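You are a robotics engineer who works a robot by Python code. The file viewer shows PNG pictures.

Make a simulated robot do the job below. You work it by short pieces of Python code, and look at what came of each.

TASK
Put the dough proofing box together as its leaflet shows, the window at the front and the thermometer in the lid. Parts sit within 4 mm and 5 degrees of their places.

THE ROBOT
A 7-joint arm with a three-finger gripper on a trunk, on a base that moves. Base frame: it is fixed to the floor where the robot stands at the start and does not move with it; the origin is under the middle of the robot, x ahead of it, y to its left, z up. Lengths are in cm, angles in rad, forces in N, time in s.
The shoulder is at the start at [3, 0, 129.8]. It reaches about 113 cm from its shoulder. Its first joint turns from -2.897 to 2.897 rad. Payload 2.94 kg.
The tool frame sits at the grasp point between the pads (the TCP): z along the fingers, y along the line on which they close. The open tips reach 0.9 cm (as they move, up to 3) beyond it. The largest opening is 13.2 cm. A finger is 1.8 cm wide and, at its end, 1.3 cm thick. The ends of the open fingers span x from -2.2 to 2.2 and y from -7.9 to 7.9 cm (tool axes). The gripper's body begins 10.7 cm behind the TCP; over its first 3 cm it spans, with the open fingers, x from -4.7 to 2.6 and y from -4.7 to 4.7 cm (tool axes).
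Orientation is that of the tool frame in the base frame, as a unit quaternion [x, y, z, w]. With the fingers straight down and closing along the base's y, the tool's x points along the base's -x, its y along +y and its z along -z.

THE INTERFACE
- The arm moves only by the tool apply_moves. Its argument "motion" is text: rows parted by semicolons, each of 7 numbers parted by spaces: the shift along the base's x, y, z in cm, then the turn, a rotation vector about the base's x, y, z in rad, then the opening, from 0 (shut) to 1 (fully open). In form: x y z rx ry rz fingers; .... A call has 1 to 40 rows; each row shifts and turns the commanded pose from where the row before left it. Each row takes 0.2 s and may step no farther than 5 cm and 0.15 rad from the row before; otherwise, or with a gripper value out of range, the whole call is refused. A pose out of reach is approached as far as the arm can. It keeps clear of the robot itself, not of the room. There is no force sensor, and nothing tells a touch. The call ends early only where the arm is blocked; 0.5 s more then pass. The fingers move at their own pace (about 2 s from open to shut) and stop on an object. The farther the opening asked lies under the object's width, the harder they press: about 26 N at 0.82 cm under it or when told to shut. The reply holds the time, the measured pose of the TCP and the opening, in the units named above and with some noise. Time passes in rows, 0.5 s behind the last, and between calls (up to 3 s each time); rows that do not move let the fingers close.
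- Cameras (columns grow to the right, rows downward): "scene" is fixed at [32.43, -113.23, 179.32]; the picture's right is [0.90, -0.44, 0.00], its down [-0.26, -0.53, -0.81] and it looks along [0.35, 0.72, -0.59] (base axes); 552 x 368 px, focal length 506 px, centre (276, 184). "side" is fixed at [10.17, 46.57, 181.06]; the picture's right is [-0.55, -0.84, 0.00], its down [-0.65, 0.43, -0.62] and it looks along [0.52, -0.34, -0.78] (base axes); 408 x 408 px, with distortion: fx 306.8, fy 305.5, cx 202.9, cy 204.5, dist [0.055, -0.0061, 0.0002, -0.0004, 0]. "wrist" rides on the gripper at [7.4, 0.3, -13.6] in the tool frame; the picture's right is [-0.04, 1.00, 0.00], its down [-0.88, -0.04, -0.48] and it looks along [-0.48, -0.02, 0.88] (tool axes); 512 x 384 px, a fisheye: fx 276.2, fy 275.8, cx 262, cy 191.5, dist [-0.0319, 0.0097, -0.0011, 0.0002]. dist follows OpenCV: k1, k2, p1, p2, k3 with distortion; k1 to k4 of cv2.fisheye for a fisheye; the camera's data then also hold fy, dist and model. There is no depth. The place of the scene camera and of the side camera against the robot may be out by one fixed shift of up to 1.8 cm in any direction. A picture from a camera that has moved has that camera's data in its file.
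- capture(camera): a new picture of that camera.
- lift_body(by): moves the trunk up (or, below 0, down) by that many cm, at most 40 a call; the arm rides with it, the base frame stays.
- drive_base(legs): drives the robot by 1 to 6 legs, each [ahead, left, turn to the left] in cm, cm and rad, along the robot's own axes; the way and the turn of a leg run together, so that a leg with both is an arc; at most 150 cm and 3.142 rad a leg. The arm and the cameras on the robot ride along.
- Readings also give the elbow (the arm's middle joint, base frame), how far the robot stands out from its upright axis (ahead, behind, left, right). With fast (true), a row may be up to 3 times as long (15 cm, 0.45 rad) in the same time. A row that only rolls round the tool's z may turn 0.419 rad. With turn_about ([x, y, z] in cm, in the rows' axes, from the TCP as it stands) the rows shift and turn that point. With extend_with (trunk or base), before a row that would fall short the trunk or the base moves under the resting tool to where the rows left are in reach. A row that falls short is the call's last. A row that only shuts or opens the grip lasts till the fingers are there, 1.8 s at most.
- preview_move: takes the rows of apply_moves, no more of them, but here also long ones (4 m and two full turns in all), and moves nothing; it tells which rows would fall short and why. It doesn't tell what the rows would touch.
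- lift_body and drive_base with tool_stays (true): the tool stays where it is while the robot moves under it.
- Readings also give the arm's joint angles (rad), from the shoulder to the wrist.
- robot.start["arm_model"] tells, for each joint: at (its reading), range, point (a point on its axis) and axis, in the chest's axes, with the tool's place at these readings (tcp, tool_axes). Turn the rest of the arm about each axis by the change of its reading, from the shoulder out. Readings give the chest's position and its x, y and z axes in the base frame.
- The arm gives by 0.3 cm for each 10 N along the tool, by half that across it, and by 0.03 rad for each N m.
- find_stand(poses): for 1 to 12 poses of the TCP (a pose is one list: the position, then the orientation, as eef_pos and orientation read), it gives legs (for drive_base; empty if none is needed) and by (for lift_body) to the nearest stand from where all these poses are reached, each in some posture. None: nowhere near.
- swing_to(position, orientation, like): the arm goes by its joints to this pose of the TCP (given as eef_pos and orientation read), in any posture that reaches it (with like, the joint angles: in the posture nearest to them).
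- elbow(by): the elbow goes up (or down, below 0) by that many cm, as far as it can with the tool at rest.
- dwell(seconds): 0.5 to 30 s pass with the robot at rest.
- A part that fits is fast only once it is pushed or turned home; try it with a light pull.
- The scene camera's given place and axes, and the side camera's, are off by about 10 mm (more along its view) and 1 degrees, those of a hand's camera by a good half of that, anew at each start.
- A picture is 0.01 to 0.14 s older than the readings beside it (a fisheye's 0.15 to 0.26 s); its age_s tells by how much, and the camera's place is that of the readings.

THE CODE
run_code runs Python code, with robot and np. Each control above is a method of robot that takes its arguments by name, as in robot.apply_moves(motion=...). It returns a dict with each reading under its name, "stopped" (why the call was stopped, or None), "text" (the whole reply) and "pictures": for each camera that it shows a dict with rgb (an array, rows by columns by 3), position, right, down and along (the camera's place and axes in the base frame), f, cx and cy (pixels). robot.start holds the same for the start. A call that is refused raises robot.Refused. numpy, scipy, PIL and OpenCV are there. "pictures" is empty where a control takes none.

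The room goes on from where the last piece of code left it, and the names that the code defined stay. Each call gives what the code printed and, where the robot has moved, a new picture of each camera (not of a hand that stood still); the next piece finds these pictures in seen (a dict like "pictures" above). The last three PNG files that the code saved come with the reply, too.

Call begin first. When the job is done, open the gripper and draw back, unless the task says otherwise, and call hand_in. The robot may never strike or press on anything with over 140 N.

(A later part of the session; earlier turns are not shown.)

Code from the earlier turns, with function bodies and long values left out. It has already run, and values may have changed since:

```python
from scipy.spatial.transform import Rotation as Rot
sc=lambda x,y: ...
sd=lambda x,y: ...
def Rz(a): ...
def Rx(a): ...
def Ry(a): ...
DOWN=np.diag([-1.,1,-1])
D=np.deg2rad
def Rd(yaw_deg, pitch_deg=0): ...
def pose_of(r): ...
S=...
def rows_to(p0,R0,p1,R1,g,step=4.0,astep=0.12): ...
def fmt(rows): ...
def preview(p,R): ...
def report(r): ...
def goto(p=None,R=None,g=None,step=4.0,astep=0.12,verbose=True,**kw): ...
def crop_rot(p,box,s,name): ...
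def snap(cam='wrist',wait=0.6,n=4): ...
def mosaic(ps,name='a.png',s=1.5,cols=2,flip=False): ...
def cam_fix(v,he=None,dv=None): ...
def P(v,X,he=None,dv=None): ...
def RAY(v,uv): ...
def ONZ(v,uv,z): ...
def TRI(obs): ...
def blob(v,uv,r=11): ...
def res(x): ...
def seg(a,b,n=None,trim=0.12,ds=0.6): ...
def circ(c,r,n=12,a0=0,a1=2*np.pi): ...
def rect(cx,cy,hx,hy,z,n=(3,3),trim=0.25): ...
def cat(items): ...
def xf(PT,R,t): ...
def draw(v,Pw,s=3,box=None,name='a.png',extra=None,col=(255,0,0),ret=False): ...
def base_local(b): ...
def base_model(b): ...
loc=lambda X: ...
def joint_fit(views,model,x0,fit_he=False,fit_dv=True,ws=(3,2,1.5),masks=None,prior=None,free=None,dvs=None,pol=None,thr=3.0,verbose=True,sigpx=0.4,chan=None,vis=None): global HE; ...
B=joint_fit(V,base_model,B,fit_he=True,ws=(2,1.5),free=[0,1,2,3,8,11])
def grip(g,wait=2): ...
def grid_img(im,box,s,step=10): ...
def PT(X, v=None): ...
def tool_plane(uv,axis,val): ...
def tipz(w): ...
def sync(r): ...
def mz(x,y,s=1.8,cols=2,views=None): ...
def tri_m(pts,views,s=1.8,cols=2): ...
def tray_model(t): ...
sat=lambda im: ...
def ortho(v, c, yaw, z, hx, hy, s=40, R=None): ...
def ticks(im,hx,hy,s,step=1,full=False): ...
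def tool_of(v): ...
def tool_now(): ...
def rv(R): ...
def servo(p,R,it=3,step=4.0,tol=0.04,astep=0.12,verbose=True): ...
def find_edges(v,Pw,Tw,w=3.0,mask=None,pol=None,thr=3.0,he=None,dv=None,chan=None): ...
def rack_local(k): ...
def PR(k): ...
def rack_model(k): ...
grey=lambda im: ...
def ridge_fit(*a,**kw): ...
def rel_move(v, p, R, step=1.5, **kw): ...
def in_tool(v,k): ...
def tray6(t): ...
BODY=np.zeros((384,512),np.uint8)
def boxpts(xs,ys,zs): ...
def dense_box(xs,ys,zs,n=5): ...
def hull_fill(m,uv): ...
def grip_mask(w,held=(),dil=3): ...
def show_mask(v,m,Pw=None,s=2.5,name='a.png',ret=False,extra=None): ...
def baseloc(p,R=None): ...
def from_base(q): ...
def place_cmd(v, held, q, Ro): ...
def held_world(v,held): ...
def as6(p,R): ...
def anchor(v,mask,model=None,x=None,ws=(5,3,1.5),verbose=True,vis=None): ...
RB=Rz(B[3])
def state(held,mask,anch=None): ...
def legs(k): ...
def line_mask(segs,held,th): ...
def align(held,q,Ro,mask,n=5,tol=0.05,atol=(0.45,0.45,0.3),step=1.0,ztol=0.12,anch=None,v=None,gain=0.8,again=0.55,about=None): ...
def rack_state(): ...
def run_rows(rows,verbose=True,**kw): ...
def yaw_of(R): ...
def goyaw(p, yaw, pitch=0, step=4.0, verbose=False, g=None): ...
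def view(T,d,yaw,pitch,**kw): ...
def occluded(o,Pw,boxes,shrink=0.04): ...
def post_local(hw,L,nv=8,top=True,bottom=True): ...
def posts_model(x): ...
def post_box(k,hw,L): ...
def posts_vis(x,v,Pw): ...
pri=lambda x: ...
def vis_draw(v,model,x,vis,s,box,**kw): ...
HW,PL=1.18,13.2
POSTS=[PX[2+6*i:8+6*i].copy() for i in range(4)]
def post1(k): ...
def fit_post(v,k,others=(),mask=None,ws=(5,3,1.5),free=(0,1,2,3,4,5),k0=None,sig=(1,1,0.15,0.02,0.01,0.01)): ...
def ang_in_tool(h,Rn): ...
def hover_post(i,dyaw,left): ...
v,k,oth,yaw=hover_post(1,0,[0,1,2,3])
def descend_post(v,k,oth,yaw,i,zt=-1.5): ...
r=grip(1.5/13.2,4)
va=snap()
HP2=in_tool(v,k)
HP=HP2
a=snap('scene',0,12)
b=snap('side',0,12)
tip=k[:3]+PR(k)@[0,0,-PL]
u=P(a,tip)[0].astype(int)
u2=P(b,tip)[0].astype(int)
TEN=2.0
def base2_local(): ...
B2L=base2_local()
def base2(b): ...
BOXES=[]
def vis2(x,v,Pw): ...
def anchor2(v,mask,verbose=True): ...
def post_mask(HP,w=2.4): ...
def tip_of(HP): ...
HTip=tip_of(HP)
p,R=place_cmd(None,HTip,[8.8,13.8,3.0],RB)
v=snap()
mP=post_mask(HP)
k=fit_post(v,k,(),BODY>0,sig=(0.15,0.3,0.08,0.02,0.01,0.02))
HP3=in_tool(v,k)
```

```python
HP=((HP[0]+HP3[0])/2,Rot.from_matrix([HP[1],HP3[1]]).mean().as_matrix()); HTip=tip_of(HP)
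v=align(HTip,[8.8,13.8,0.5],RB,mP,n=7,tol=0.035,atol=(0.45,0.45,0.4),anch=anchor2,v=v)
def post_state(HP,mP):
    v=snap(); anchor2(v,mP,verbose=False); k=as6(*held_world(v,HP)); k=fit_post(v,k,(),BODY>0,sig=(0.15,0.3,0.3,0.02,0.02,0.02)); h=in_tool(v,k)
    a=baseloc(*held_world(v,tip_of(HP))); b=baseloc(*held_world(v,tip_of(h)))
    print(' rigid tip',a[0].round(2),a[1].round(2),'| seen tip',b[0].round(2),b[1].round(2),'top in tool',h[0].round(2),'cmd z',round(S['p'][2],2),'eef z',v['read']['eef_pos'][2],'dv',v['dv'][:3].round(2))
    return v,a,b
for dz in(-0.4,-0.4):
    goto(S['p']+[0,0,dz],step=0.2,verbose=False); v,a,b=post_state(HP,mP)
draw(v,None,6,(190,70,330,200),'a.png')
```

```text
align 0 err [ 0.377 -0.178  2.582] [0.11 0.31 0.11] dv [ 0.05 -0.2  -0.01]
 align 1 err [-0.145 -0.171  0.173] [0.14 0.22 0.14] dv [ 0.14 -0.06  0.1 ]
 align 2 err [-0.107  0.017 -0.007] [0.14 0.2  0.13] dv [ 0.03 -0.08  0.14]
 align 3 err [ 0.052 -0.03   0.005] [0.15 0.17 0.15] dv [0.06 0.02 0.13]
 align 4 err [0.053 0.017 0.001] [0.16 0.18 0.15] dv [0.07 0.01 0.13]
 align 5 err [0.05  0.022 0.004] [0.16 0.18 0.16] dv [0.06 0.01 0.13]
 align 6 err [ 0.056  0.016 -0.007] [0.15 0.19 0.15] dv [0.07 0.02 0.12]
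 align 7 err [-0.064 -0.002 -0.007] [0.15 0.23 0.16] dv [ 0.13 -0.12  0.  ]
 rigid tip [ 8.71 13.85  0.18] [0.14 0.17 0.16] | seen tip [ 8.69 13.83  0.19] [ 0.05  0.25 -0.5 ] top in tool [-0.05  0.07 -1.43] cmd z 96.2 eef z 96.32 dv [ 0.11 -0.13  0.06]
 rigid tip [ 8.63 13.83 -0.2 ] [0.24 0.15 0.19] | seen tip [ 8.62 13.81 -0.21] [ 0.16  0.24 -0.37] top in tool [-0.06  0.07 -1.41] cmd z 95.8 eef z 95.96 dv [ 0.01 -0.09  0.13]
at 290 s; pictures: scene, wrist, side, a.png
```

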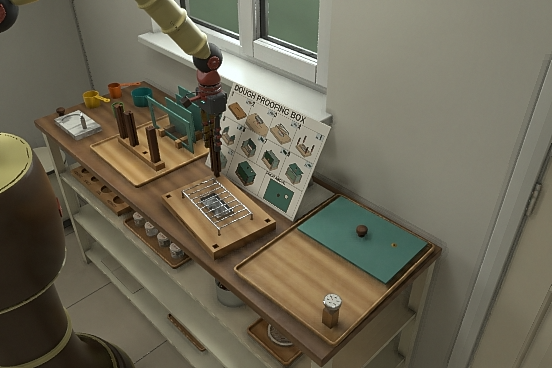

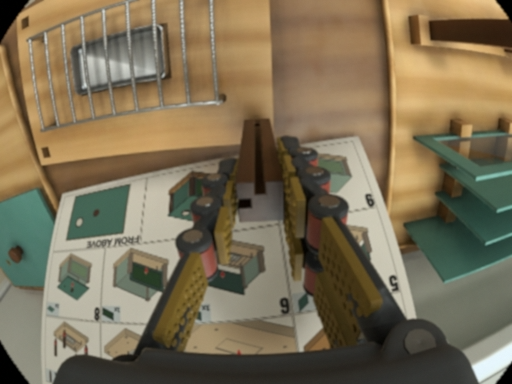

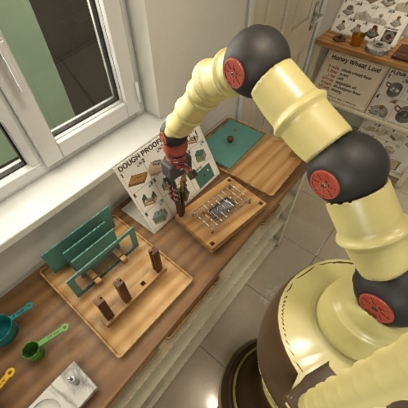

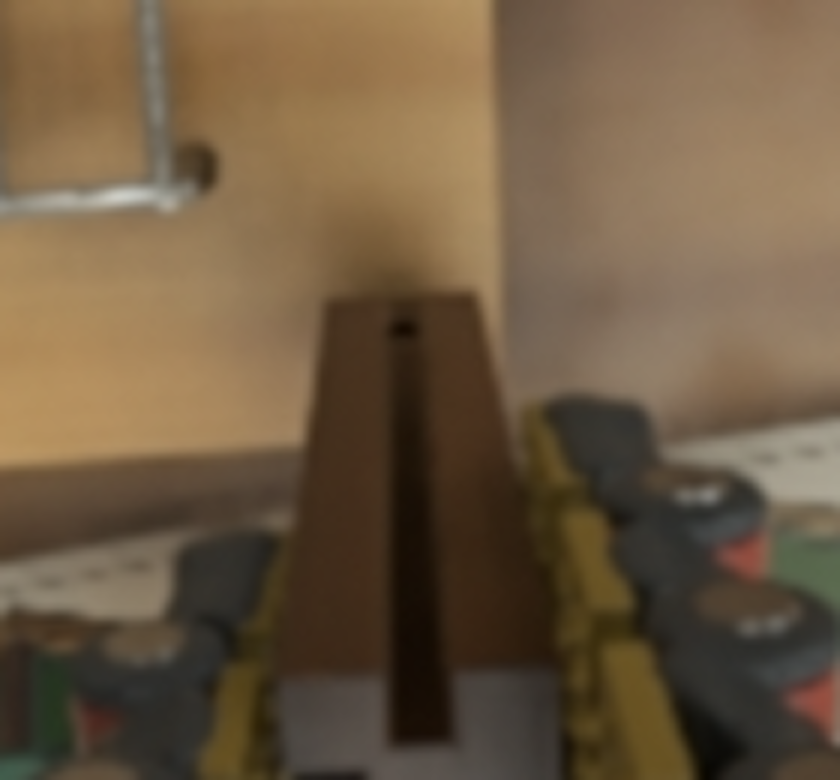

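```python
def step_down(a,q,dz,gain=0.8,lim=0.15):
    e=np.clip((np.array(q[:2])-a[0][:2])*gain,-lim,lim)
    goto(S['p']+RB@[e[0],e[1],dz],step=0.2,verbose=False)
for dz in(0,-0.25,-0.25,-0.25):
    step_down(b,[8.8,13.8],dz); v,a,b=post_state(HP,mP)
```

```text
rigid tip [ 8.86 13.85 -0.23] [0.14 0.19 0.15] | seen tip [ 8.84 13.82 -0.22] [ 0.05  0.28 -0.53] top in tool [-0.05  0.07 -1.44] cmd z 95.8 eef z 95.84 dv [-0.09  0.04  0.05]
 rigid tip [ 8.88 13.82 -0.32] [0.14 0.18 0.16] | seen tip [ 8.86 13.81 -0.33] [ 0.09  0.27 -0.33] top in tool [-0.05  0.06 -1.42] cmd z 95.55 eef z 95.88 dv [ 0.05 -0.13  0.1 ]
 rigid tip [ 8.85 13.8  -0.69] [-0.08  0.08  0.11] | seen tip [ 8.86 13.8  -0.75] [-0.06  0.16 -0.04] top in tool [-0.07  0.06 -1.37] cmd z 95.3 eef z 95.51 dv [ 0.03 -0.02 -0.  ]
 rigid tip [ 8.8  13.8  -0.84] [ 0.1  -0.04  0.16] | seen tip [ 8.83 13.79 -0.87] [ 0.02 -0.15 -0.07] top in tool [-0.05  0.07 -1.39] cmd z 95.05 eef z 95.33 dv [-0.12 -0.16  0.12]
at 295 s; pictures: scene, wrist, side
```

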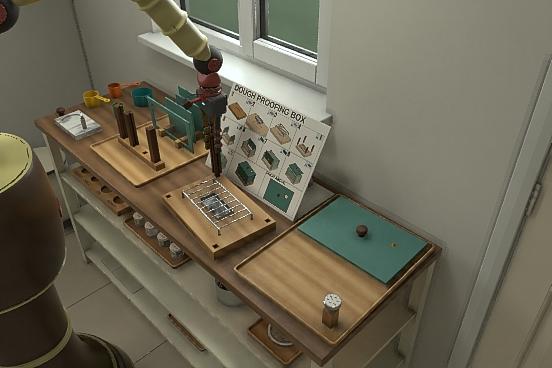

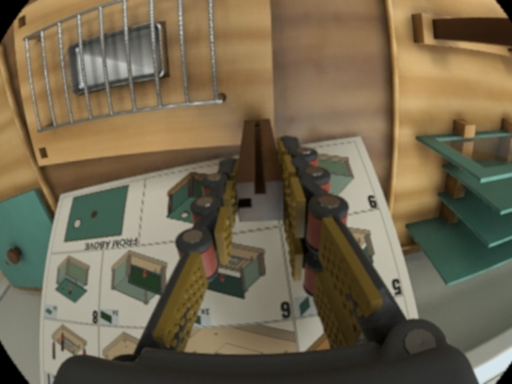

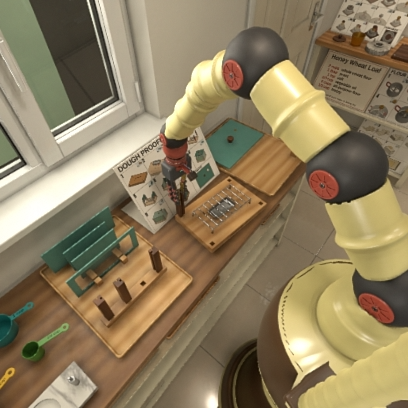

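```python
for dz in(-0.35,-0.35,-0.35,-0.3):
    step_down(b,[8.8,13.8],dz,0.4); v,a,b=post_state(HP,mP)
```

```text
rigid tip [ 8.75 13.79 -1.26] [ 0.08 -0.01  0.13] | seen tip [ 8.85 13.78 -1.25] [ 0.05 -0.62 -0.27] top in tool [ 0.01  0.07 -1.44] cmd z 94.7 eef z 94.99 dv [ 0.13 -0.09  0.03]
 rigid tip [ 8.73 13.79 -1.72] [0.12 0.05 0.14] | seen tip [ 8.86 13.8  -1.73] [ 0.16 -0.64  0.08] top in tool [ 0.    0.06 -1.42] cmd z 94.35 eef z 94.46 dv [ 0.11 -0.11  0.05]
 rigid tip [ 8.73 13.79 -2.03] [-0.03  0.05  0.13] | seen tip [ 8.88 13.8  -2.08] [ 0.03 -0.64  0.46] top in tool [-0.02  0.07 -1.38] cmd z 94.0 eef z 94.17 dv [ 0.18 -0.08  0.08]
 rigid tip [ 8.71 13.79 -2.22] [ 0.14 -0.1   0.16] | seen tip [ 8.87 13.8  -2.28] [ 0.18 -0.83  0.46] top in tool [-0.01  0.07 -1.37] cmd z 93.7 eef z 93.91 dv [ 0.15 -0.05  0.1 ]
at 300 s; pictures: scene, wrist, side
```

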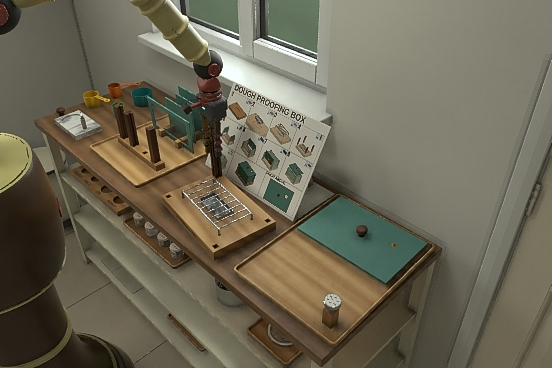

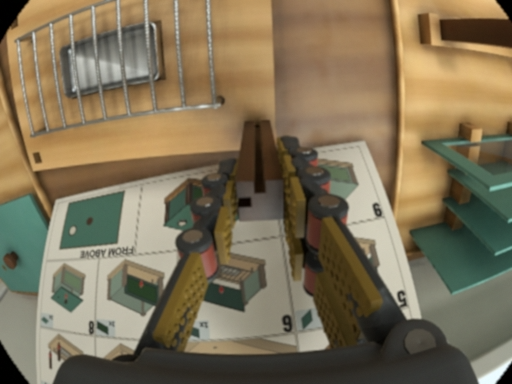

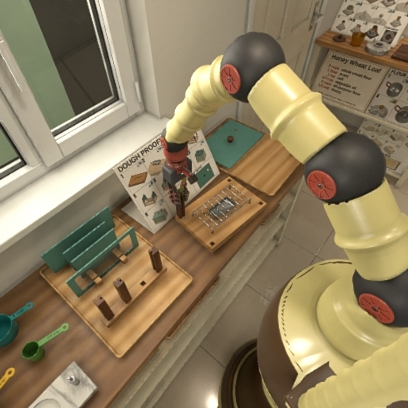

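```python
for dz in(-0.3,-0.3):
    goto(S['p']+[0,0,dz],step=0.15,verbose=False); v,a,b=post_state(HP,mP)
sa=snap('scene',0,12)
mosaic([sa['rgb'][130:200,190:245],v['rgb'][100:170,230:285]],'a.png',12)
```

```text
rigid tip [ 8.71 13.79 -2.25] [0.18 0.14 0.13] | seen tip [ 8.87 13.79 -2.27] [ 0.13 -0.65  0.18] top in tool [ 0.01  0.08 -1.41] cmd z 93.4 eef z 93.98 dv [ 0.04 -0.03  0.04]
 rigid tip [ 8.84 13.8  -2.26] [0.15 0.07 0.11] | seen tip [ 8.84 13.78 -2.24] [ 0.    0.06 -0.16] top in tool [-0.04  0.08 -1.45] cmd z 93.1 eef z 93.88 dv [ 0.01 -0.02 -0.01]
at 303 s; pictures: scene, wrist, side, a.png
```

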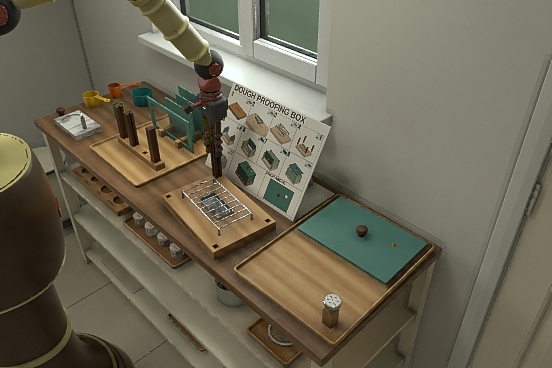

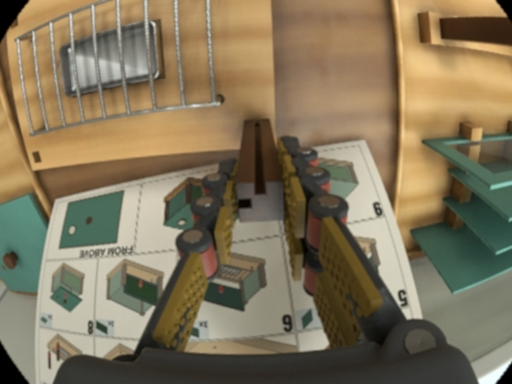

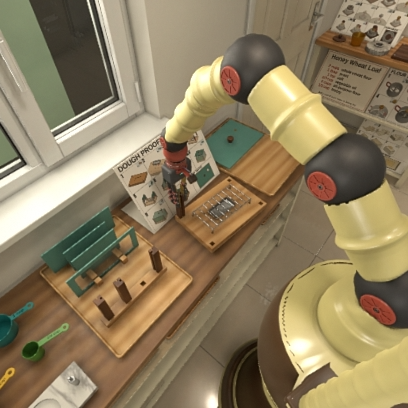

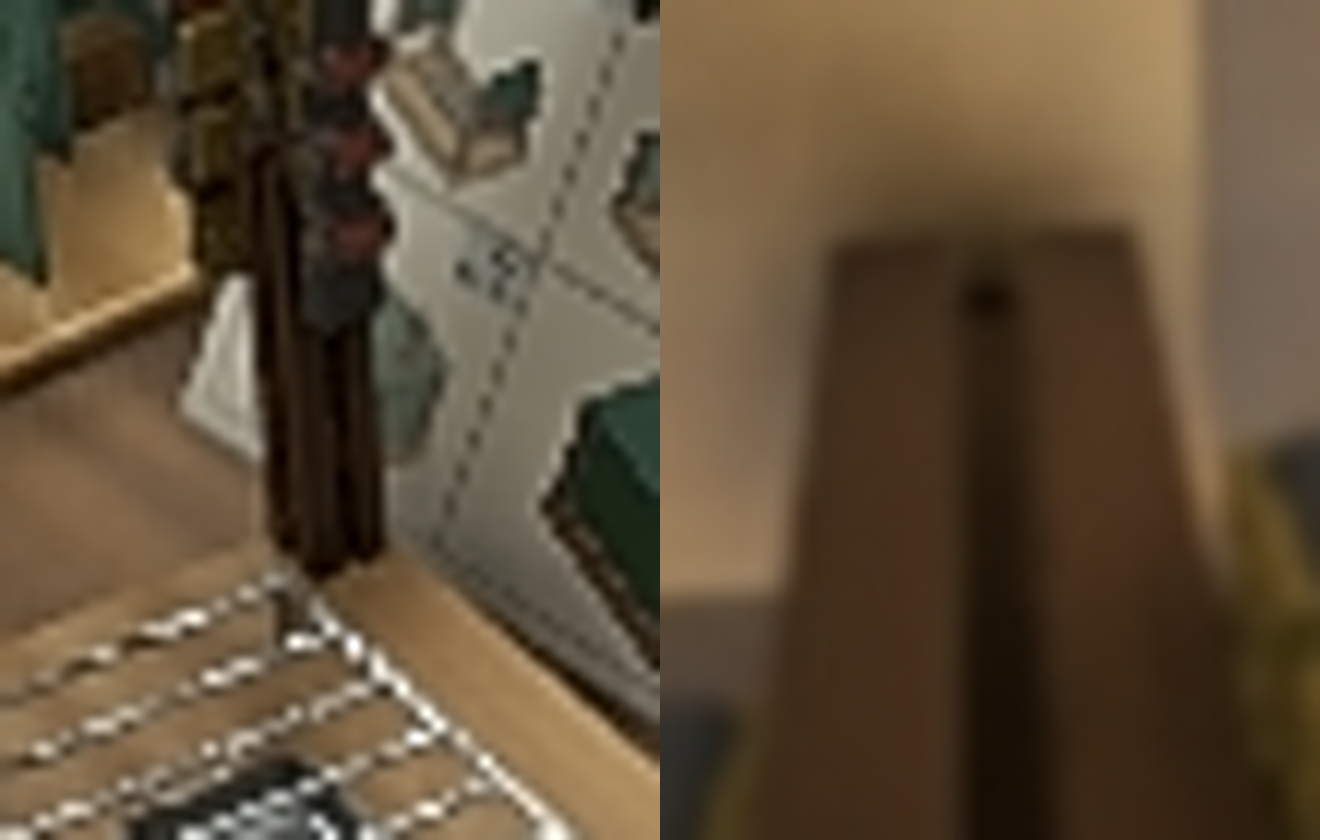

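```python
for dz in(0.6,0.25,0.2):
    goto(S['p']+[0,0,dz],step=0.15,verbose=False); v,a,b=post_state(HP,mP)
```

```text
rigid tip [ 8.85 13.8  -2.25] [ 0.18 -0.11  0.16] | seen tip [ 8.85 13.79 -2.25] [ 0.11 -0.12  0.12] top in tool [-0.05  0.07 -1.43] cmd z 93.7 eef z 93.88 dv [ 0.1 -0.1  0.1]
 rigid tip [ 8.74 13.79 -2.  ] [0.   0.   0.12] | seen tip [ 8.86 13.79 -1.99] [ 0.03 -0.63 -0.05] top in tool [ 0.    0.06 -1.43] cmd z 93.95 eef z 94.28 dv [ 0.06 -0.09  0.09]
 rigid tip [ 8.68 13.8  -1.93] [-0.08 -0.08  0.09] | seen tip [ 8.88 13.79 -1.94] [-0.18 -1.09  0.26] top in tool [ 0.02  0.08 -1.41] cmd z 94.15 eef z 94.33 dv [ 0.09 -0.01  0.04]
at 307 s; pictures: scene, wrist, side
```

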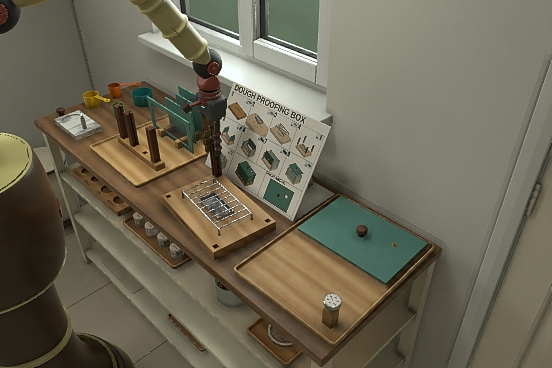

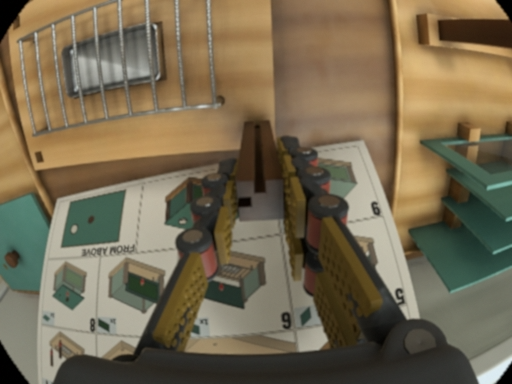

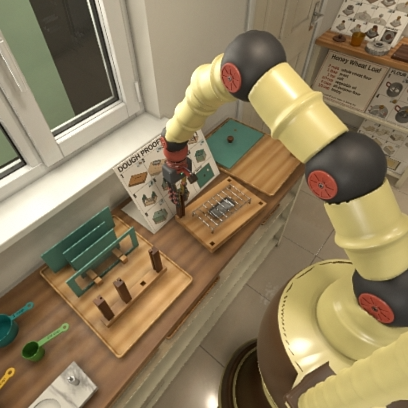

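```python
goto(S['p']+RB@[0.1,0,-0.5],step=0.15,verbose=False)
goto(S['p']+[0,0,-0.95],step=0.15,verbose=False); v,a,b=post_state(HP,mP)
goto(S['p']+[0,0,0.9],step=0.15,verbose=False); v,a,b=post_state(HP,mP)
grip(4.6/13.2,2)
goto(S['p']+[0,0,6.5],step=1.5,verbose=False)
PL=13.0
def check_post(v,q,mask):
    anchor2(v,mask,verbose=False); k=np.r_[from_base([q[0],q[1],13.0]),B[3],0,0]
    k=fit_post(v,k,(),mask,sig=(0.3,0.3,0.3,0.05,0.03,0.03)); a=baseloc(k[:3],PR(k)); print('post top',a[0].round(2),a[1].round(2),'foot',baseloc(k[:3]+PR(k)@[0,0,-PL]).round(2),v['q']); return k
v=snap(); k=check_post(v,[8.8,13.8],grip_mask(4.6,dil=1))
draw(v,v['dots'],6,(190,70,330,200),'a.png')
```

```text
rigid tip [ 9.   13.78 -2.6 ] [ 0.05 -0.08  0.11] | seen tip [ 8.87 13.78 -2.26] [0.05 0.45 0.34] top in tool [-0.05  0.07 -1.76] cmd z 92.7 eef z 93.68 dv [ 0.03 -0.1  -0.02]
 rigid tip [ 8.79 13.81 -2.38] [ 0.19 -0.12  0.17] | seen tip [ 8.85 13.82 -2.04] [ 0.23 -0.68  0.42] top in tool [ 0.04  0.07 -1.77] cmd z 93.6 eef z 93.81 dv [ 0.02 -0.04  0.11]
post top [ 8.87 13.77 12.94] [0.05 0.27 0.2 ] foot [ 8.8  13.78 -0.06] (46, 0.14)
at 316 s; pictures: scene, wrist, side, a.png
```

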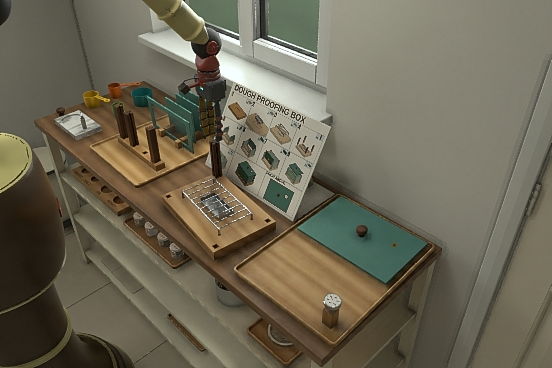

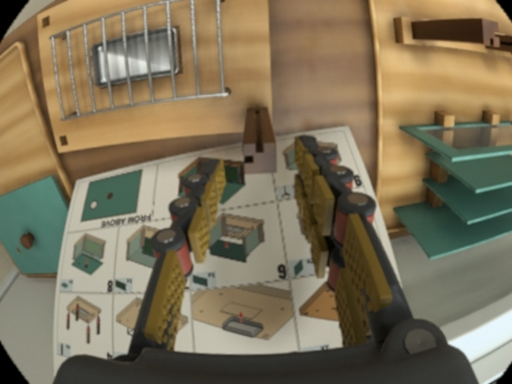

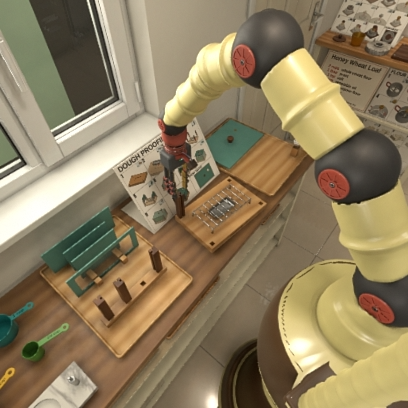

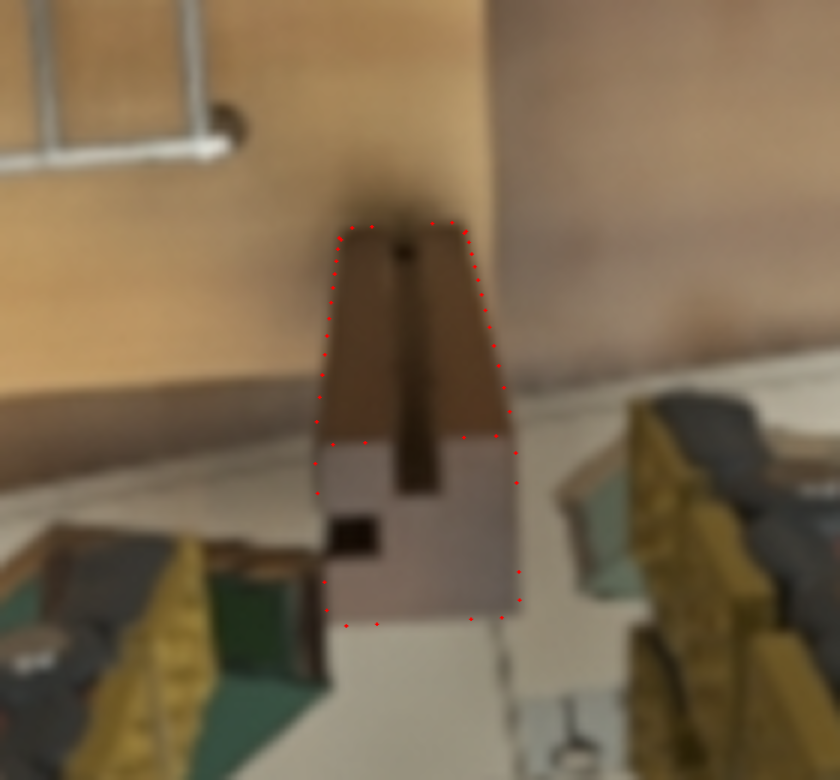

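```python
STAND={'BL':k.copy()}; BOXES.append(post_box(k,1.2,13.0))
def pick_post(i,left,dyaw=0):
    goto(S['p']*[1,1,0]+[0,0,max(104,S['p'][2])],verbose=False)
    v,k,oth,yaw=hover_post(i,dyaw,left)
    if v['q'][0]<25 or v['q'][1]>0.45 or np.linalg.norm(k[:2]-POSTS[i][:2])>0.5:
        draw(v,v['dots'],3); raise RuntimeError('post not as expected')
    v,k,h=descend_post(v,k,oth,yaw,i)
    r=grip(1.5/13.2,4); print('opening',r['opening'])
    va=snap(); k=fit_post(va,k,oth,BODY>0,k0=POSTS[i]); HP=in_tool(va,k); print(va['q'],HP[0],ang_in_tool(HP,Rd(dyaw).T))
    goto(S['p']+[0,0,3],step=0.6,verbose=False)
    v=snap(); k=as6(*held_world(v,HP)); k=fit_post(v,k,(),BODY>0); HP2=in_tool(v,k); print(v['q'],HP2[0],ang_in_tool(HP2,Rd(dyaw).T))
    mosaic([draw(va,va['dots'],3,(170,70,370,290),ret=True),draw(v,v['dots'],3,(170,70,370,290),ret=True)],s=1)
    return HP2
HP=pick_post(0,[0,2,3])
```

```text
servo at [61.032 33.081 98.906] err [-0.062 -0.228  0.054] [-0.1   0.13  0.2 ] eef [61.09, 33.12, 98.93] q [-0.475, 0.555, 0.319, 1.761, 0.003, 0.504, 0.187]
[61.002 33.345 94.89 ] [15.996  0.148 -0.138] (46, 0.18) in tool [-0.067  0.262  4.015]
[61.105 33.476 94.972] [15.693  0.168  0.017] (45, 0.19) in tool [ 0.225 -0.082 -1.486] [-0.035  0.018  0.482]
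[60.987 33.441 94.956] [15.485  0.183  0.104] (45, 0.21) in tool [ 0.027  0.029 -1.352] [-0.02   0.013  0.878]
opening 2.4
(42, 0.2) [ 0.038  0.012 -1.274] [0.064 0.358 0.458]
(42, 0.23) [ 0.039  0.01  -1.278] [0.074 0.236 0.67 ]
at 331 s; pictures: scene, wrist, side, a.png
```

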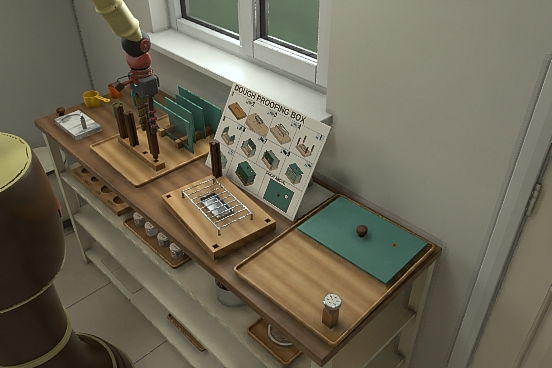

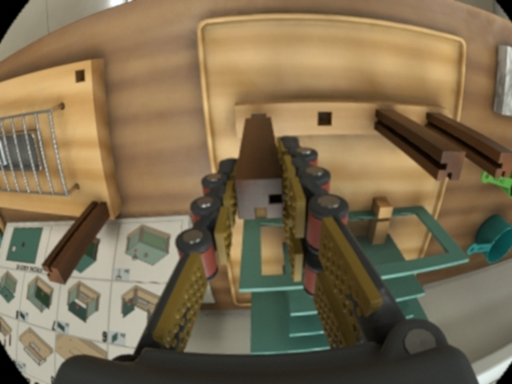

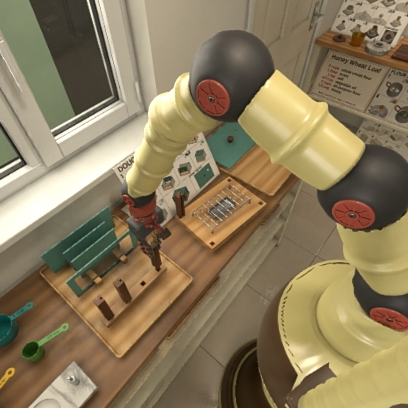

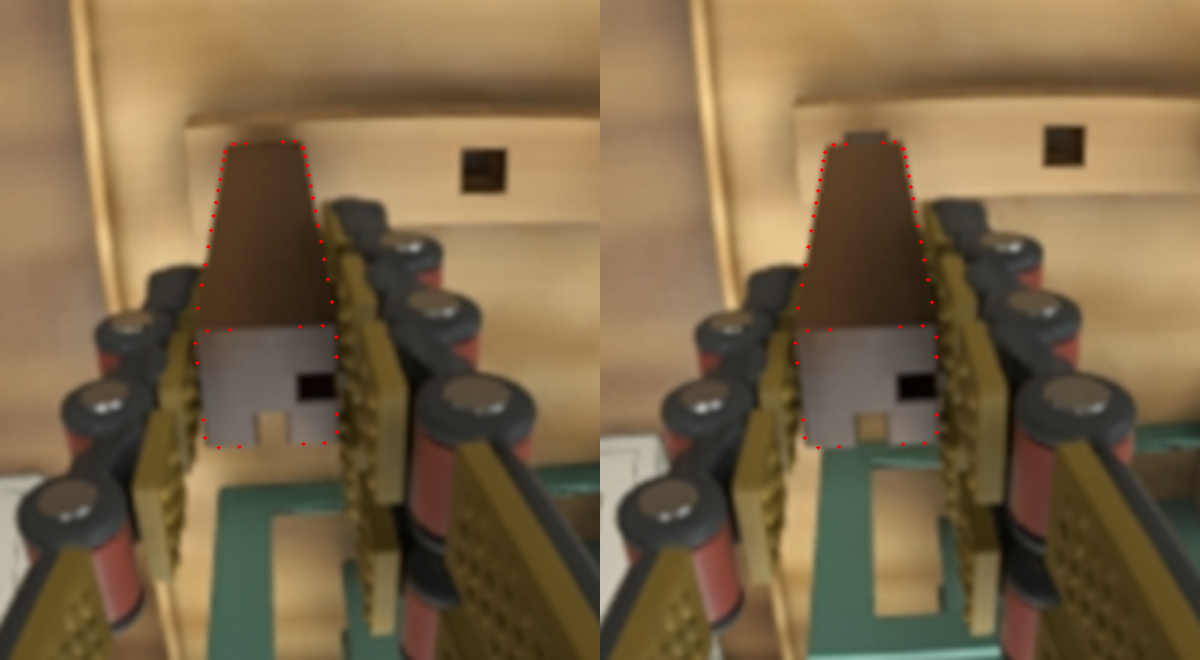

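```python
def bring_post(HP,q,turn,via=None):
    Ro=RB@Rz(D(turn))
    goto(S['p']*[1,1,0]+[0,0,113],step=3,verbose=False)
    p,R=place_cmd(None,tip_of(HP),[q[0],q[1],3.0],Ro)
    if via is not None: goyaw(via,(yaw_of(S['R'])+yaw_of(R))/2,step=3)
    goyaw([p[0],p[1],113],yaw_of(R),step=3)
    goto(p+[0,0,3],R,step=3,verbose=False); servo(p,R,it=1)
    v=snap(); mP=post_mask(HP); anchor2(v,mP)
    k=as6(*held_world(v,HP)); k=fit_post(v,k,(),BODY>0,sig=(0.15,0.15,0.08,0.02,0.02,0.02)); HP3=in_tool(v,k)
    print(v['q'],HP3[0],tip_of(HP3)[0],tip_of(HP)[0])
    show_mask(v,mP,np.vstack([base2(B)[0],v['dots']]),2.5)
    return v,HP3,mP,Ro
v,HP3,mP,Ro=bring_post(HP,[8.8,-13.8],90,via=[66,5,113])
```

```text
servo at [ 81.103 -12.165  99.139] err [-0.125 -0.166 -0.075] [0.26 0.05 0.  ] eef [80.96, -12.15, 99.19] q [0.279, 0.853, 0.22, 1.241, 0.009, 0.824, -2.044]
anchor dv [ 0.03 -0.04 -0.03] [ 0.08  0.06 -0.03] n 105 mad 0.11
(42, 0.35) [ 0.021  0.047 -1.254] [ 0.096 -0.018 13.745] [ 0.101 -0.009 13.722]
at 342 s; pictures: scene, wrist, side, a.png
```

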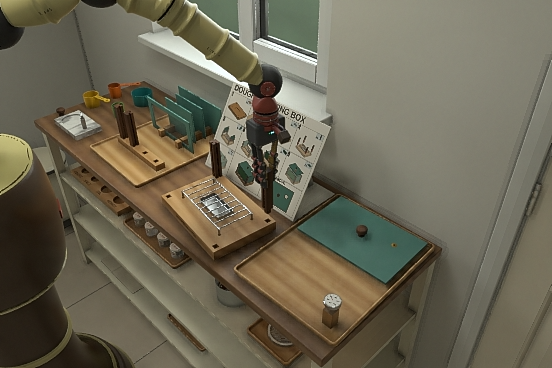

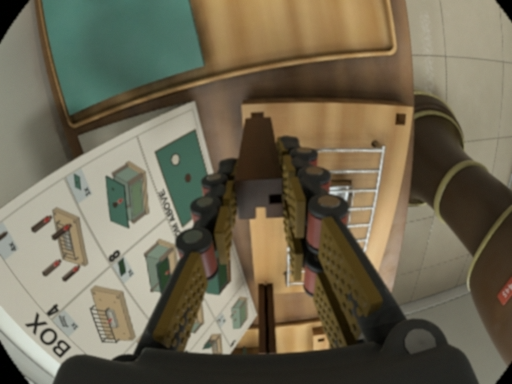

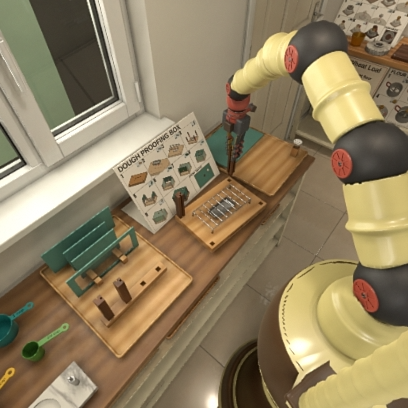

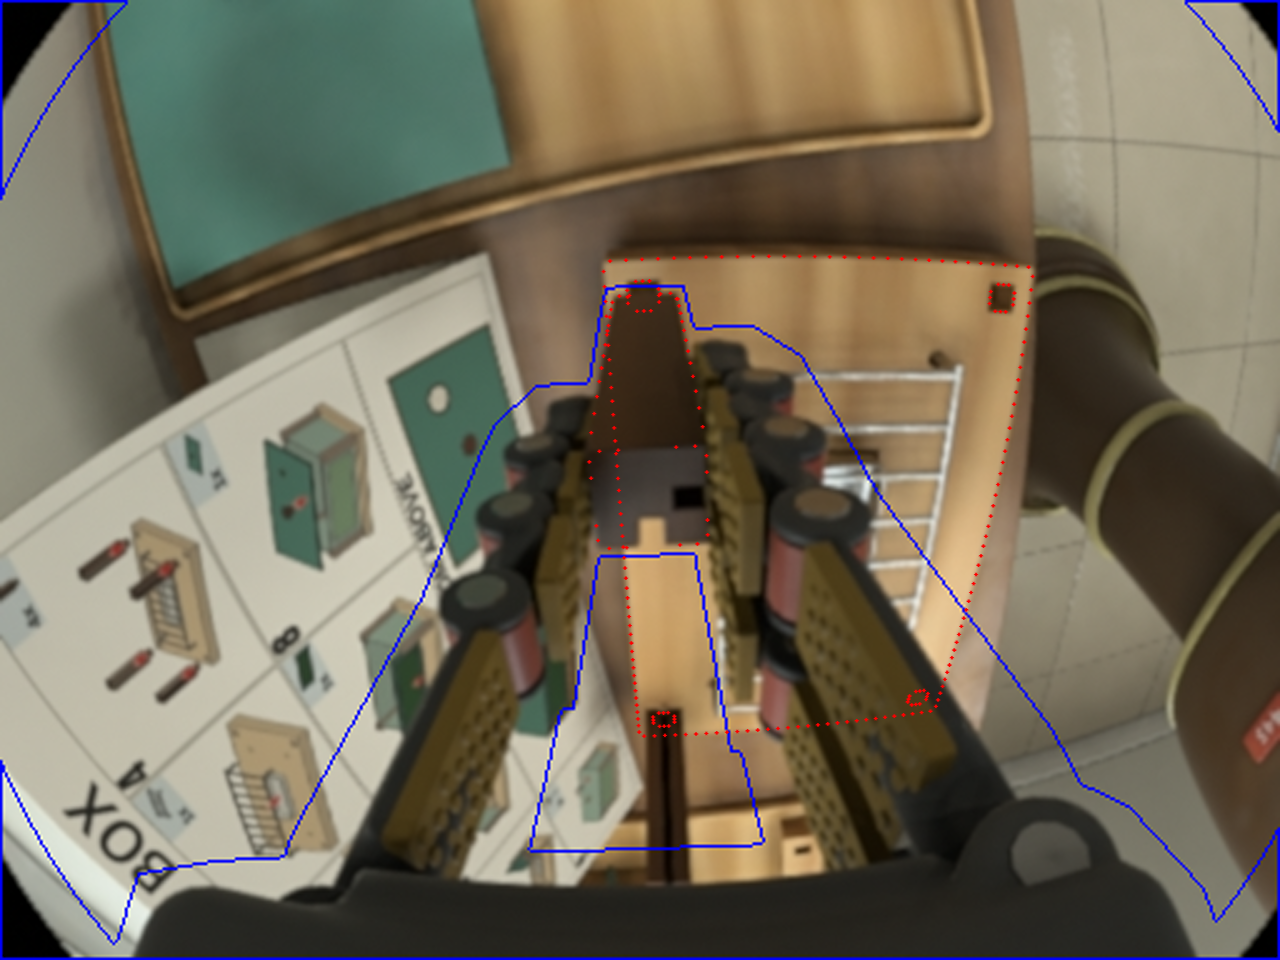

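```python
def insert_post(v,HP,mP,q,Ro,name):
    HTip=tip_of(HP)
    v=align(HTip,[q[0],q[1],0.45],Ro,mP,n=5,tol=0.06,atol=(0.45,0.45,0.5),anch=anchor2,v=v)
    a=b=baseloc(*held_world(v,HTip)); off0=S['p'][2]-a[0][2]; tries=0
    for it in range(24):
        z=b[0][2]; e=np.abs(b[0][:2]-q).max()
        if z>-0.45: dz=0 if (e>0.1 and z<0.35 and tries<2) else -0.2; tries=tries+1 if dz==0 else 0; gain=0.8
        else: dz=-0.35; gain=0.3
        step_down(b if z>-0.45 else a,q,dz,gain); v,a,b=post_state(HP,mP)
        lag=off0-(S['p'][2]-a[0][2])
        if b[0][2]<-1.85 and lag>0.45: break
        if b[0][2]>-1.85 and (lag>0.45 or b[0][2]-a[0][2]>0.25):
            print('BLOCKED lag',lag); goto(S['p']+[0,0,lag+0.5],step=0.3,verbose=False); return False
    goto(S['p']+[0,0,lag-0.15],step=0.2,verbose=False)
    grip(4.6/13.2,2)
    goto(S['p']+[0,0,6.5],step=1.5,verbose=False)
    v=snap(); k=check_post(v,q,grip_mask(4.6,dil=1))
    STAND[name]=k.copy(); BOXES.append(post_box(k,1.2,13.0))
    draw(v,v['dots'],5,(190,70,330,200),'a.png'); return True
ok=insert_post(v,HP,mP,np.array([8.8,-13.8]),Ro,'BR')
```

```text
align 0 err [-0.142 -0.088  2.457] [ 0.35  0.05 -0.04] dv [ 0.03 -0.04 -0.03]
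 align 1 err [-0.021 -0.09   0.171] [ 0.32 -0.05 -0.03] dv [-0.02 -0.03 -0.15]
 align 2 err [ 0.033 -0.024  0.058] [ 0.34 -0.06 -0.02] dv [ 0.07 -0.14 -0.11]
 rigid tip [  8.83 -13.85   0.24] [ 0.26 -0.3  89.97] | seen tip [  8.83 -13.85   0.2 ] [ 0.1  -0.35 90.52] top in tool [ 0.01  0.04 -1.24] cmd z 96.32 eef z 96.58 dv [-0.04 -0.03 -0.16]
 rigid tip [  8.82 -13.75  -0.  ] [ 0.28 -0.32 89.95] | seen tip [  8.85 -13.76  -0.01] [-0.02 -0.54 90.29] top in tool [ 0.03  0.07 -1.27] cmd z 96.12 eef z 96.24 dv [-0.06 -0.06 -0.12]
 rigid tip [  8.8  -13.77  -0.2 ] [ 0.21 -0.33 89.97] | seen tip [  8.82 -13.77  -0.23] [-0.06 -0.46 90.27] top in tool [ 0.02  0.06 -1.25] cmd z 95.92 eef z 96.16 dv [ 0.1  -0.04 -0.1 ]
 rigid tip [  8.77 -13.72  -0.58] [ 0.14 -0.38 89.98] | seen tip [  8.79 -13.72  -0.62] [-0.12 -0.49 90.55] top in tool [ 0.01  0.06 -1.24] cmd z 95.72 eef z 95.7 dv [-0.01 -0.   -0.1 ]
 rigid tip [  8.71 -13.82  -0.92] [ 0.25 -0.15 89.94] | seen tip [  8.75 -13.75  -0.89] [ 0.29 -0.78 90.57] top in tool [ 0.08  0.06 -1.3 ] cmd z 95.37 eef z 95.29 dv [ 0.03  0.01 -0.07]
 rigid tip [  8.74 -13.83  -1.15] [ 0.25  0.18 89.98] | seen tip [  8.81 -13.73  -1.14] [ 0.28 -0.63 90.62] top in tool [ 0.08  0.07 -1.28] cmd z 95.02 eef z 95.2 dv [ 0.02 -0.07 -0.06]
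 rigid tip [  8.73 -13.84  -1.59] [ 0.24  0.18 89.98] | seen tip [  8.77 -13.73  -1.59] [ 0.49 -0.48 90.62] top in tool [ 0.07  0.04 -1.27] cmd z 94.67 eef z 94.69 dv [ 0.15 -0.02 -0.08]
 rigid tip [  8.79 -13.79  -1.95] [ 0.27 -0.03 89.97] | seen tip [  8.81 -13.71  -1.96] [ 0.41 -0.54 90.72] top in tool [ 0.07  0.05 -1.26] cmd z 94.32 eef z 94.27 dv [ 0.05 -0.14 -0.18]
 rigid tip [  8.83 -13.79  -2.19] [ 0.11 -0.09 89.98] | seen tip [  8.8  -13.72  -2.24] [ 0.37 -0.23 90.95] top in tool [ 0.04  0.02 -1.22] cmd z 93.97 eef z 94.09 dv [-0.   -0.05 -0.14]
 rigid tip [  8.87 -13.77  -2.2 ] [ 0.   -0.06 89.97] | seen tip [  8.8  -13.73  -2.24] [ 0.32  0.03 90.97] top in tool [ 0.03  0.01 -1.25] cmd z 93.62 eef z 94.07 dv [ 0.01 -0.04 -0.14]
 rigid tip [  8.97 -13.79  -2.22] [-0.05 -0.26 89.97] | seen tip [  8.8  -13.74  -2.22] [ 0.8   0.2  90.29] top in tool [ 0.05 -0.04 -1.28] cmd z 93.27 eef z 94.06 dv [ 0.08  0.01 -0.1 ]
post top [  8.82 -13.69  12.72] [-0.14  0.14  1.1 ] foot [  8.79 -13.72  -0.28] (46, 0.18)
at 364 s; pictures: scene, wrist, side, a.png
```

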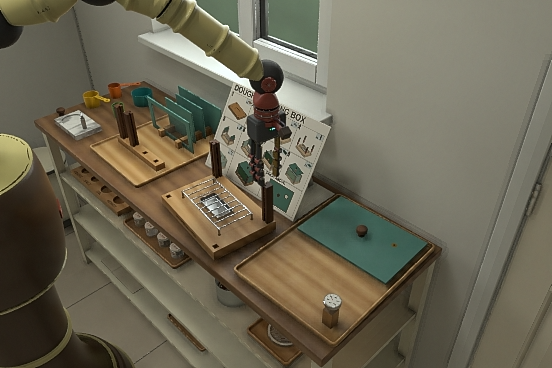

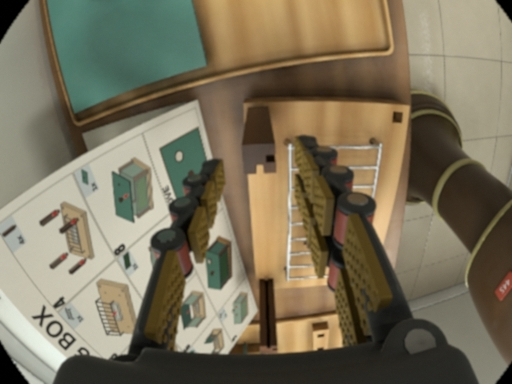

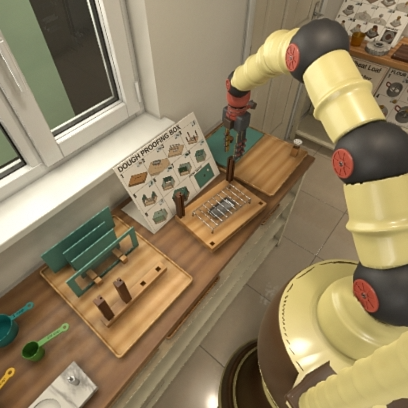

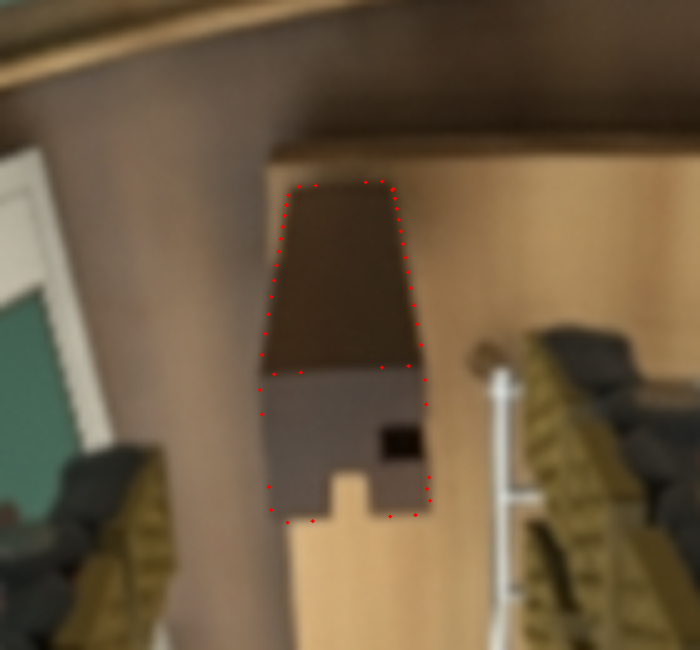

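```python
goto(S['p']*[1,1,0]+[0,0,106],verbose=False)
goyaw([64,10,106],45)
HP=pick_post(3,[2,3])
v,HP3,mP,Ro=bring_post(HP,[-8.8,-13.8],90,via=[64,15,113])
```

```text
servo at [55.304 53.225 98.817] err [ 0.07  -0.297 -0.118] [ 0.05  0.24 -0.38] eef [55.46, 53.21, 98.97] q [-0.803, 0.627, 0.391, 1.475, 0.007, 0.644, 0.522]
[55.042 53.538 94.818] [16.001  0.153 -0.01 ] (46, 0.21) in tool [0.15  0.366 3.99 ]
[55.175 53.558 94.971] [16.639  0.111  0.134] (45, 0.16) in tool [ 0.228 -0.249 -1.25 ] [ 0.346  0.116 -0.289]
[55.233 53.561 94.947] [16.257  0.032  0.027] (45, 0.19) in tool [ 0.126 -0.091 -1.46 ] [0.361 0.068 0.018]
[55.3   53.571 95.055] [16.12   0.018  0.07 ] (45, 0.18) in tool [ 0.002 -0.013 -1.479] [0.338 0.042 0.054]
opening 2.4
(43, 0.22) [-0.05  -0.003 -1.419] [-0.124  0.501  0.013]
(42, 0.19) [-0.077  0.012 -1.376] [-0.048  0.519 -0.24 ]
servo at [ 63.899 -15.443  99.084] err [-0.024 -0.262 -0.031] [-0.06 -0.01 -0.07] eef [63.84, -15.31, 98.88] q [0.415, 0.496, 0.501, 1.595, 0.016, 0.55, -2.173]
anchor dv [ 0.08  0.15 -0.16] [-0.    0.13  0.03] n 116 mad 0.14
(45, 0.39) [-0.09   0.026 -1.336] [ 0.026 -0.034 13.663] [ 0.059  0.025 13.623]
at 394 s; pictures: scene, wrist, side, a.png
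```

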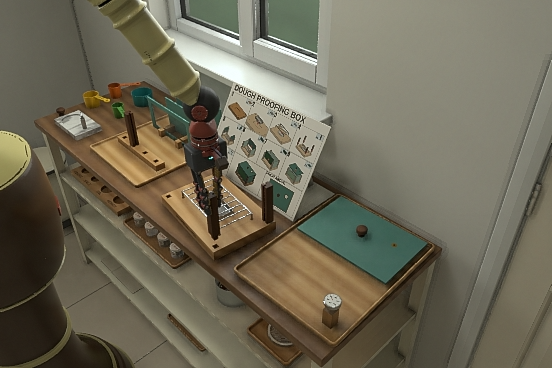

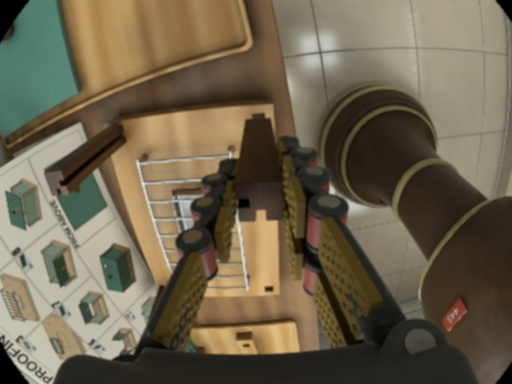

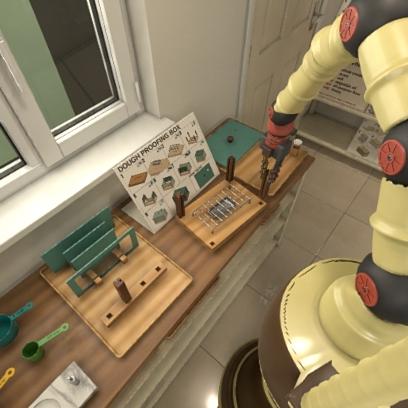

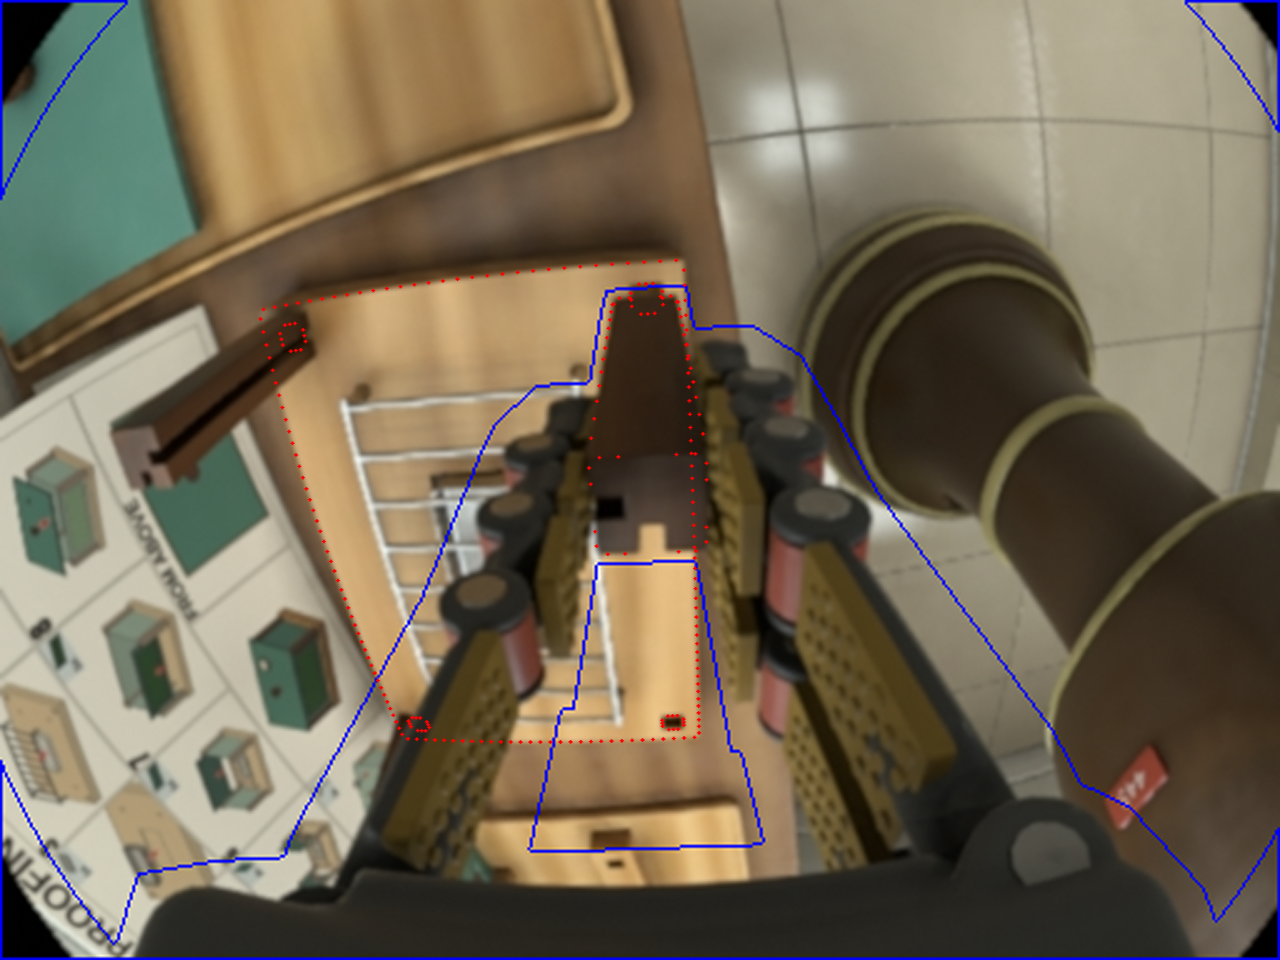

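```python
def avgH(a,b): return ((a[0]+b[0])/2,Rot.from_matrix([a[1],b[1]]).mean().as_matrix())
ok=insert_post(v,avgH(HP,HP3),mP,np.array([-8.8,-13.8]),Ro,'FR')
```

```text
align 0 err [ 0.007 -0.116  2.355] [-0.01 -0.01 -0.6 ] dv [ 0.08  0.15 -0.16]
 align 1 err [-0.072  0.021  0.041] [ 0.01  0.02 -0.58] dv [0.02 0.01 0.01]
 align 2 err [0.008 0.002 0.038] [ 0.12 -0.01 -0.07] dv [0.05 0.   0.05]
 rigid tip [ -8.83 -13.85   0.31] [ 0.15 -0.03 89.96] | seen tip [ -8.8  -13.87   0.28] [-0.06 -0.05 89.3 ] top in tool [-0.1   0.03 -1.33] cmd z 96.47 eef z 96.35 dv [0.14 0.08 0.05]
 rigid tip [ -8.79 -13.82   0.22] [ 0.11 -0.06 89.93] | seen tip [ -8.76 -13.84   0.19] [-0.1  -0.09 89.46] top in tool [-0.1   0.03 -1.33] cmd z 96.27 eef z 96.29 dv [0.03 0.06 0.08]
 rigid tip [ -8.8  -13.72   0.01] [ 0.11 -0.03 89.92] | seen tip [ -8.77 -13.75   0.01] [-0.06 -0.05 89.31] top in tool [-0.08  0.03 -1.35] cmd z 96.07 eef z 96.09 dv [-0.03 -0.08  0.02]
 rigid tip [ -8.84 -13.78  -0.15] [ 0.09 -0.14 89.95] | seen tip [ -8.83 -13.77  -0.19] [-0.01 -0.1  89.53] top in tool [-0.11  0.02 -1.31] cmd z 95.87 eef z 95.95 dv [-0.06 -0.06  0.14]
 rigid tip [ -8.83 -13.82  -0.34] [ 0.19 -0.13 89.92] | seen tip [ -8.81 -13.79  -0.37] [ 0.15 -0.29 89.33] top in tool [-0.09  0.03 -1.33] cmd z 95.67 eef z 95.77 dv [-0.03  0.05  0.02]
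 rigid tip [ -8.77 -13.84  -0.69] [ 0.23 -0.16 89.94] | seen tip [ -8.75 -13.76  -0.67] [ 0.51 -0.63 89.53] top in tool [-0.05  0.03 -1.37] cmd z 95.47 eef z 95.42 dv [0.06 0.01 0.05]
 rigid tip [ -8.77 -13.81  -0.96] [ 0.12 -0.05 89.9 ] | seen tip [ -8.76 -13.74  -0.95] [ 0.41 -0.46 89.5 ] top in tool [-0.04  0.03 -1.37] cmd z 95.12 eef z 95.22 dv [0.  0.  0.1]
 rigid tip [ -8.77 -13.78  -1.43] [ 0.08 -0.08 89.89] | seen tip [ -8.76 -13.72  -1.41] [ 0.36 -0.48 89.4 ] top in tool [-0.04  0.03 -1.38] cmd z 94.77 eef z 94.79 dv [-0.04  0.03  0.07]
 rigid tip [ -8.76 -13.77  -1.66] [ 0.02 -0.08 89.9 ] | seen tip [ -8.76 -13.72  -1.62] [ 0.31 -0.41 89.43] top in tool [-0.03  0.03 -1.39] cmd z 94.42 eef z 94.47 dv [-0.06 -0.05  0.03]
 rigid tip [ -8.82 -13.8   -2.09] [ 0.08 -0.14 89.91] | seen tip [ -8.8  -13.78  -2.04] [ 0.22 -0.45 89.16] top in tool [-0.03  0.03 -1.4 ] cmd z 94.07 eef z 94.08 dv [-0.02 -0.03  0.09]
 rigid tip [ -8.82 -13.8   -2.1 ] [ 0.24 -0.21 89.89] | seen tip [ -8.81 -13.77  -2.06] [ 0.41 -0.51 89.23] top in tool [-0.03  0.03 -1.4 ] cmd z 93.72 eef z 94.05 dv [-0.01  0.05 -0.06]
 rigid tip [ -8.78 -13.76  -2.12] [ 0.4  -0.2  89.88] | seen tip [ -8.82 -13.79  -2.15] [ 0.35  0.1  89.57] top in tool [-0.11  0.01 -1.33] cmd z 93.37 eef z 94.04 dv [ 0.04 -0.02  0.08]
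post top [ -8.79 -13.71  12.76] [-0.25  0.06  0.36] foot [ -8.8  -13.77  -0.24] (46, 0.26)
at 417 s; pictures: scene, wrist, side, a.png
```

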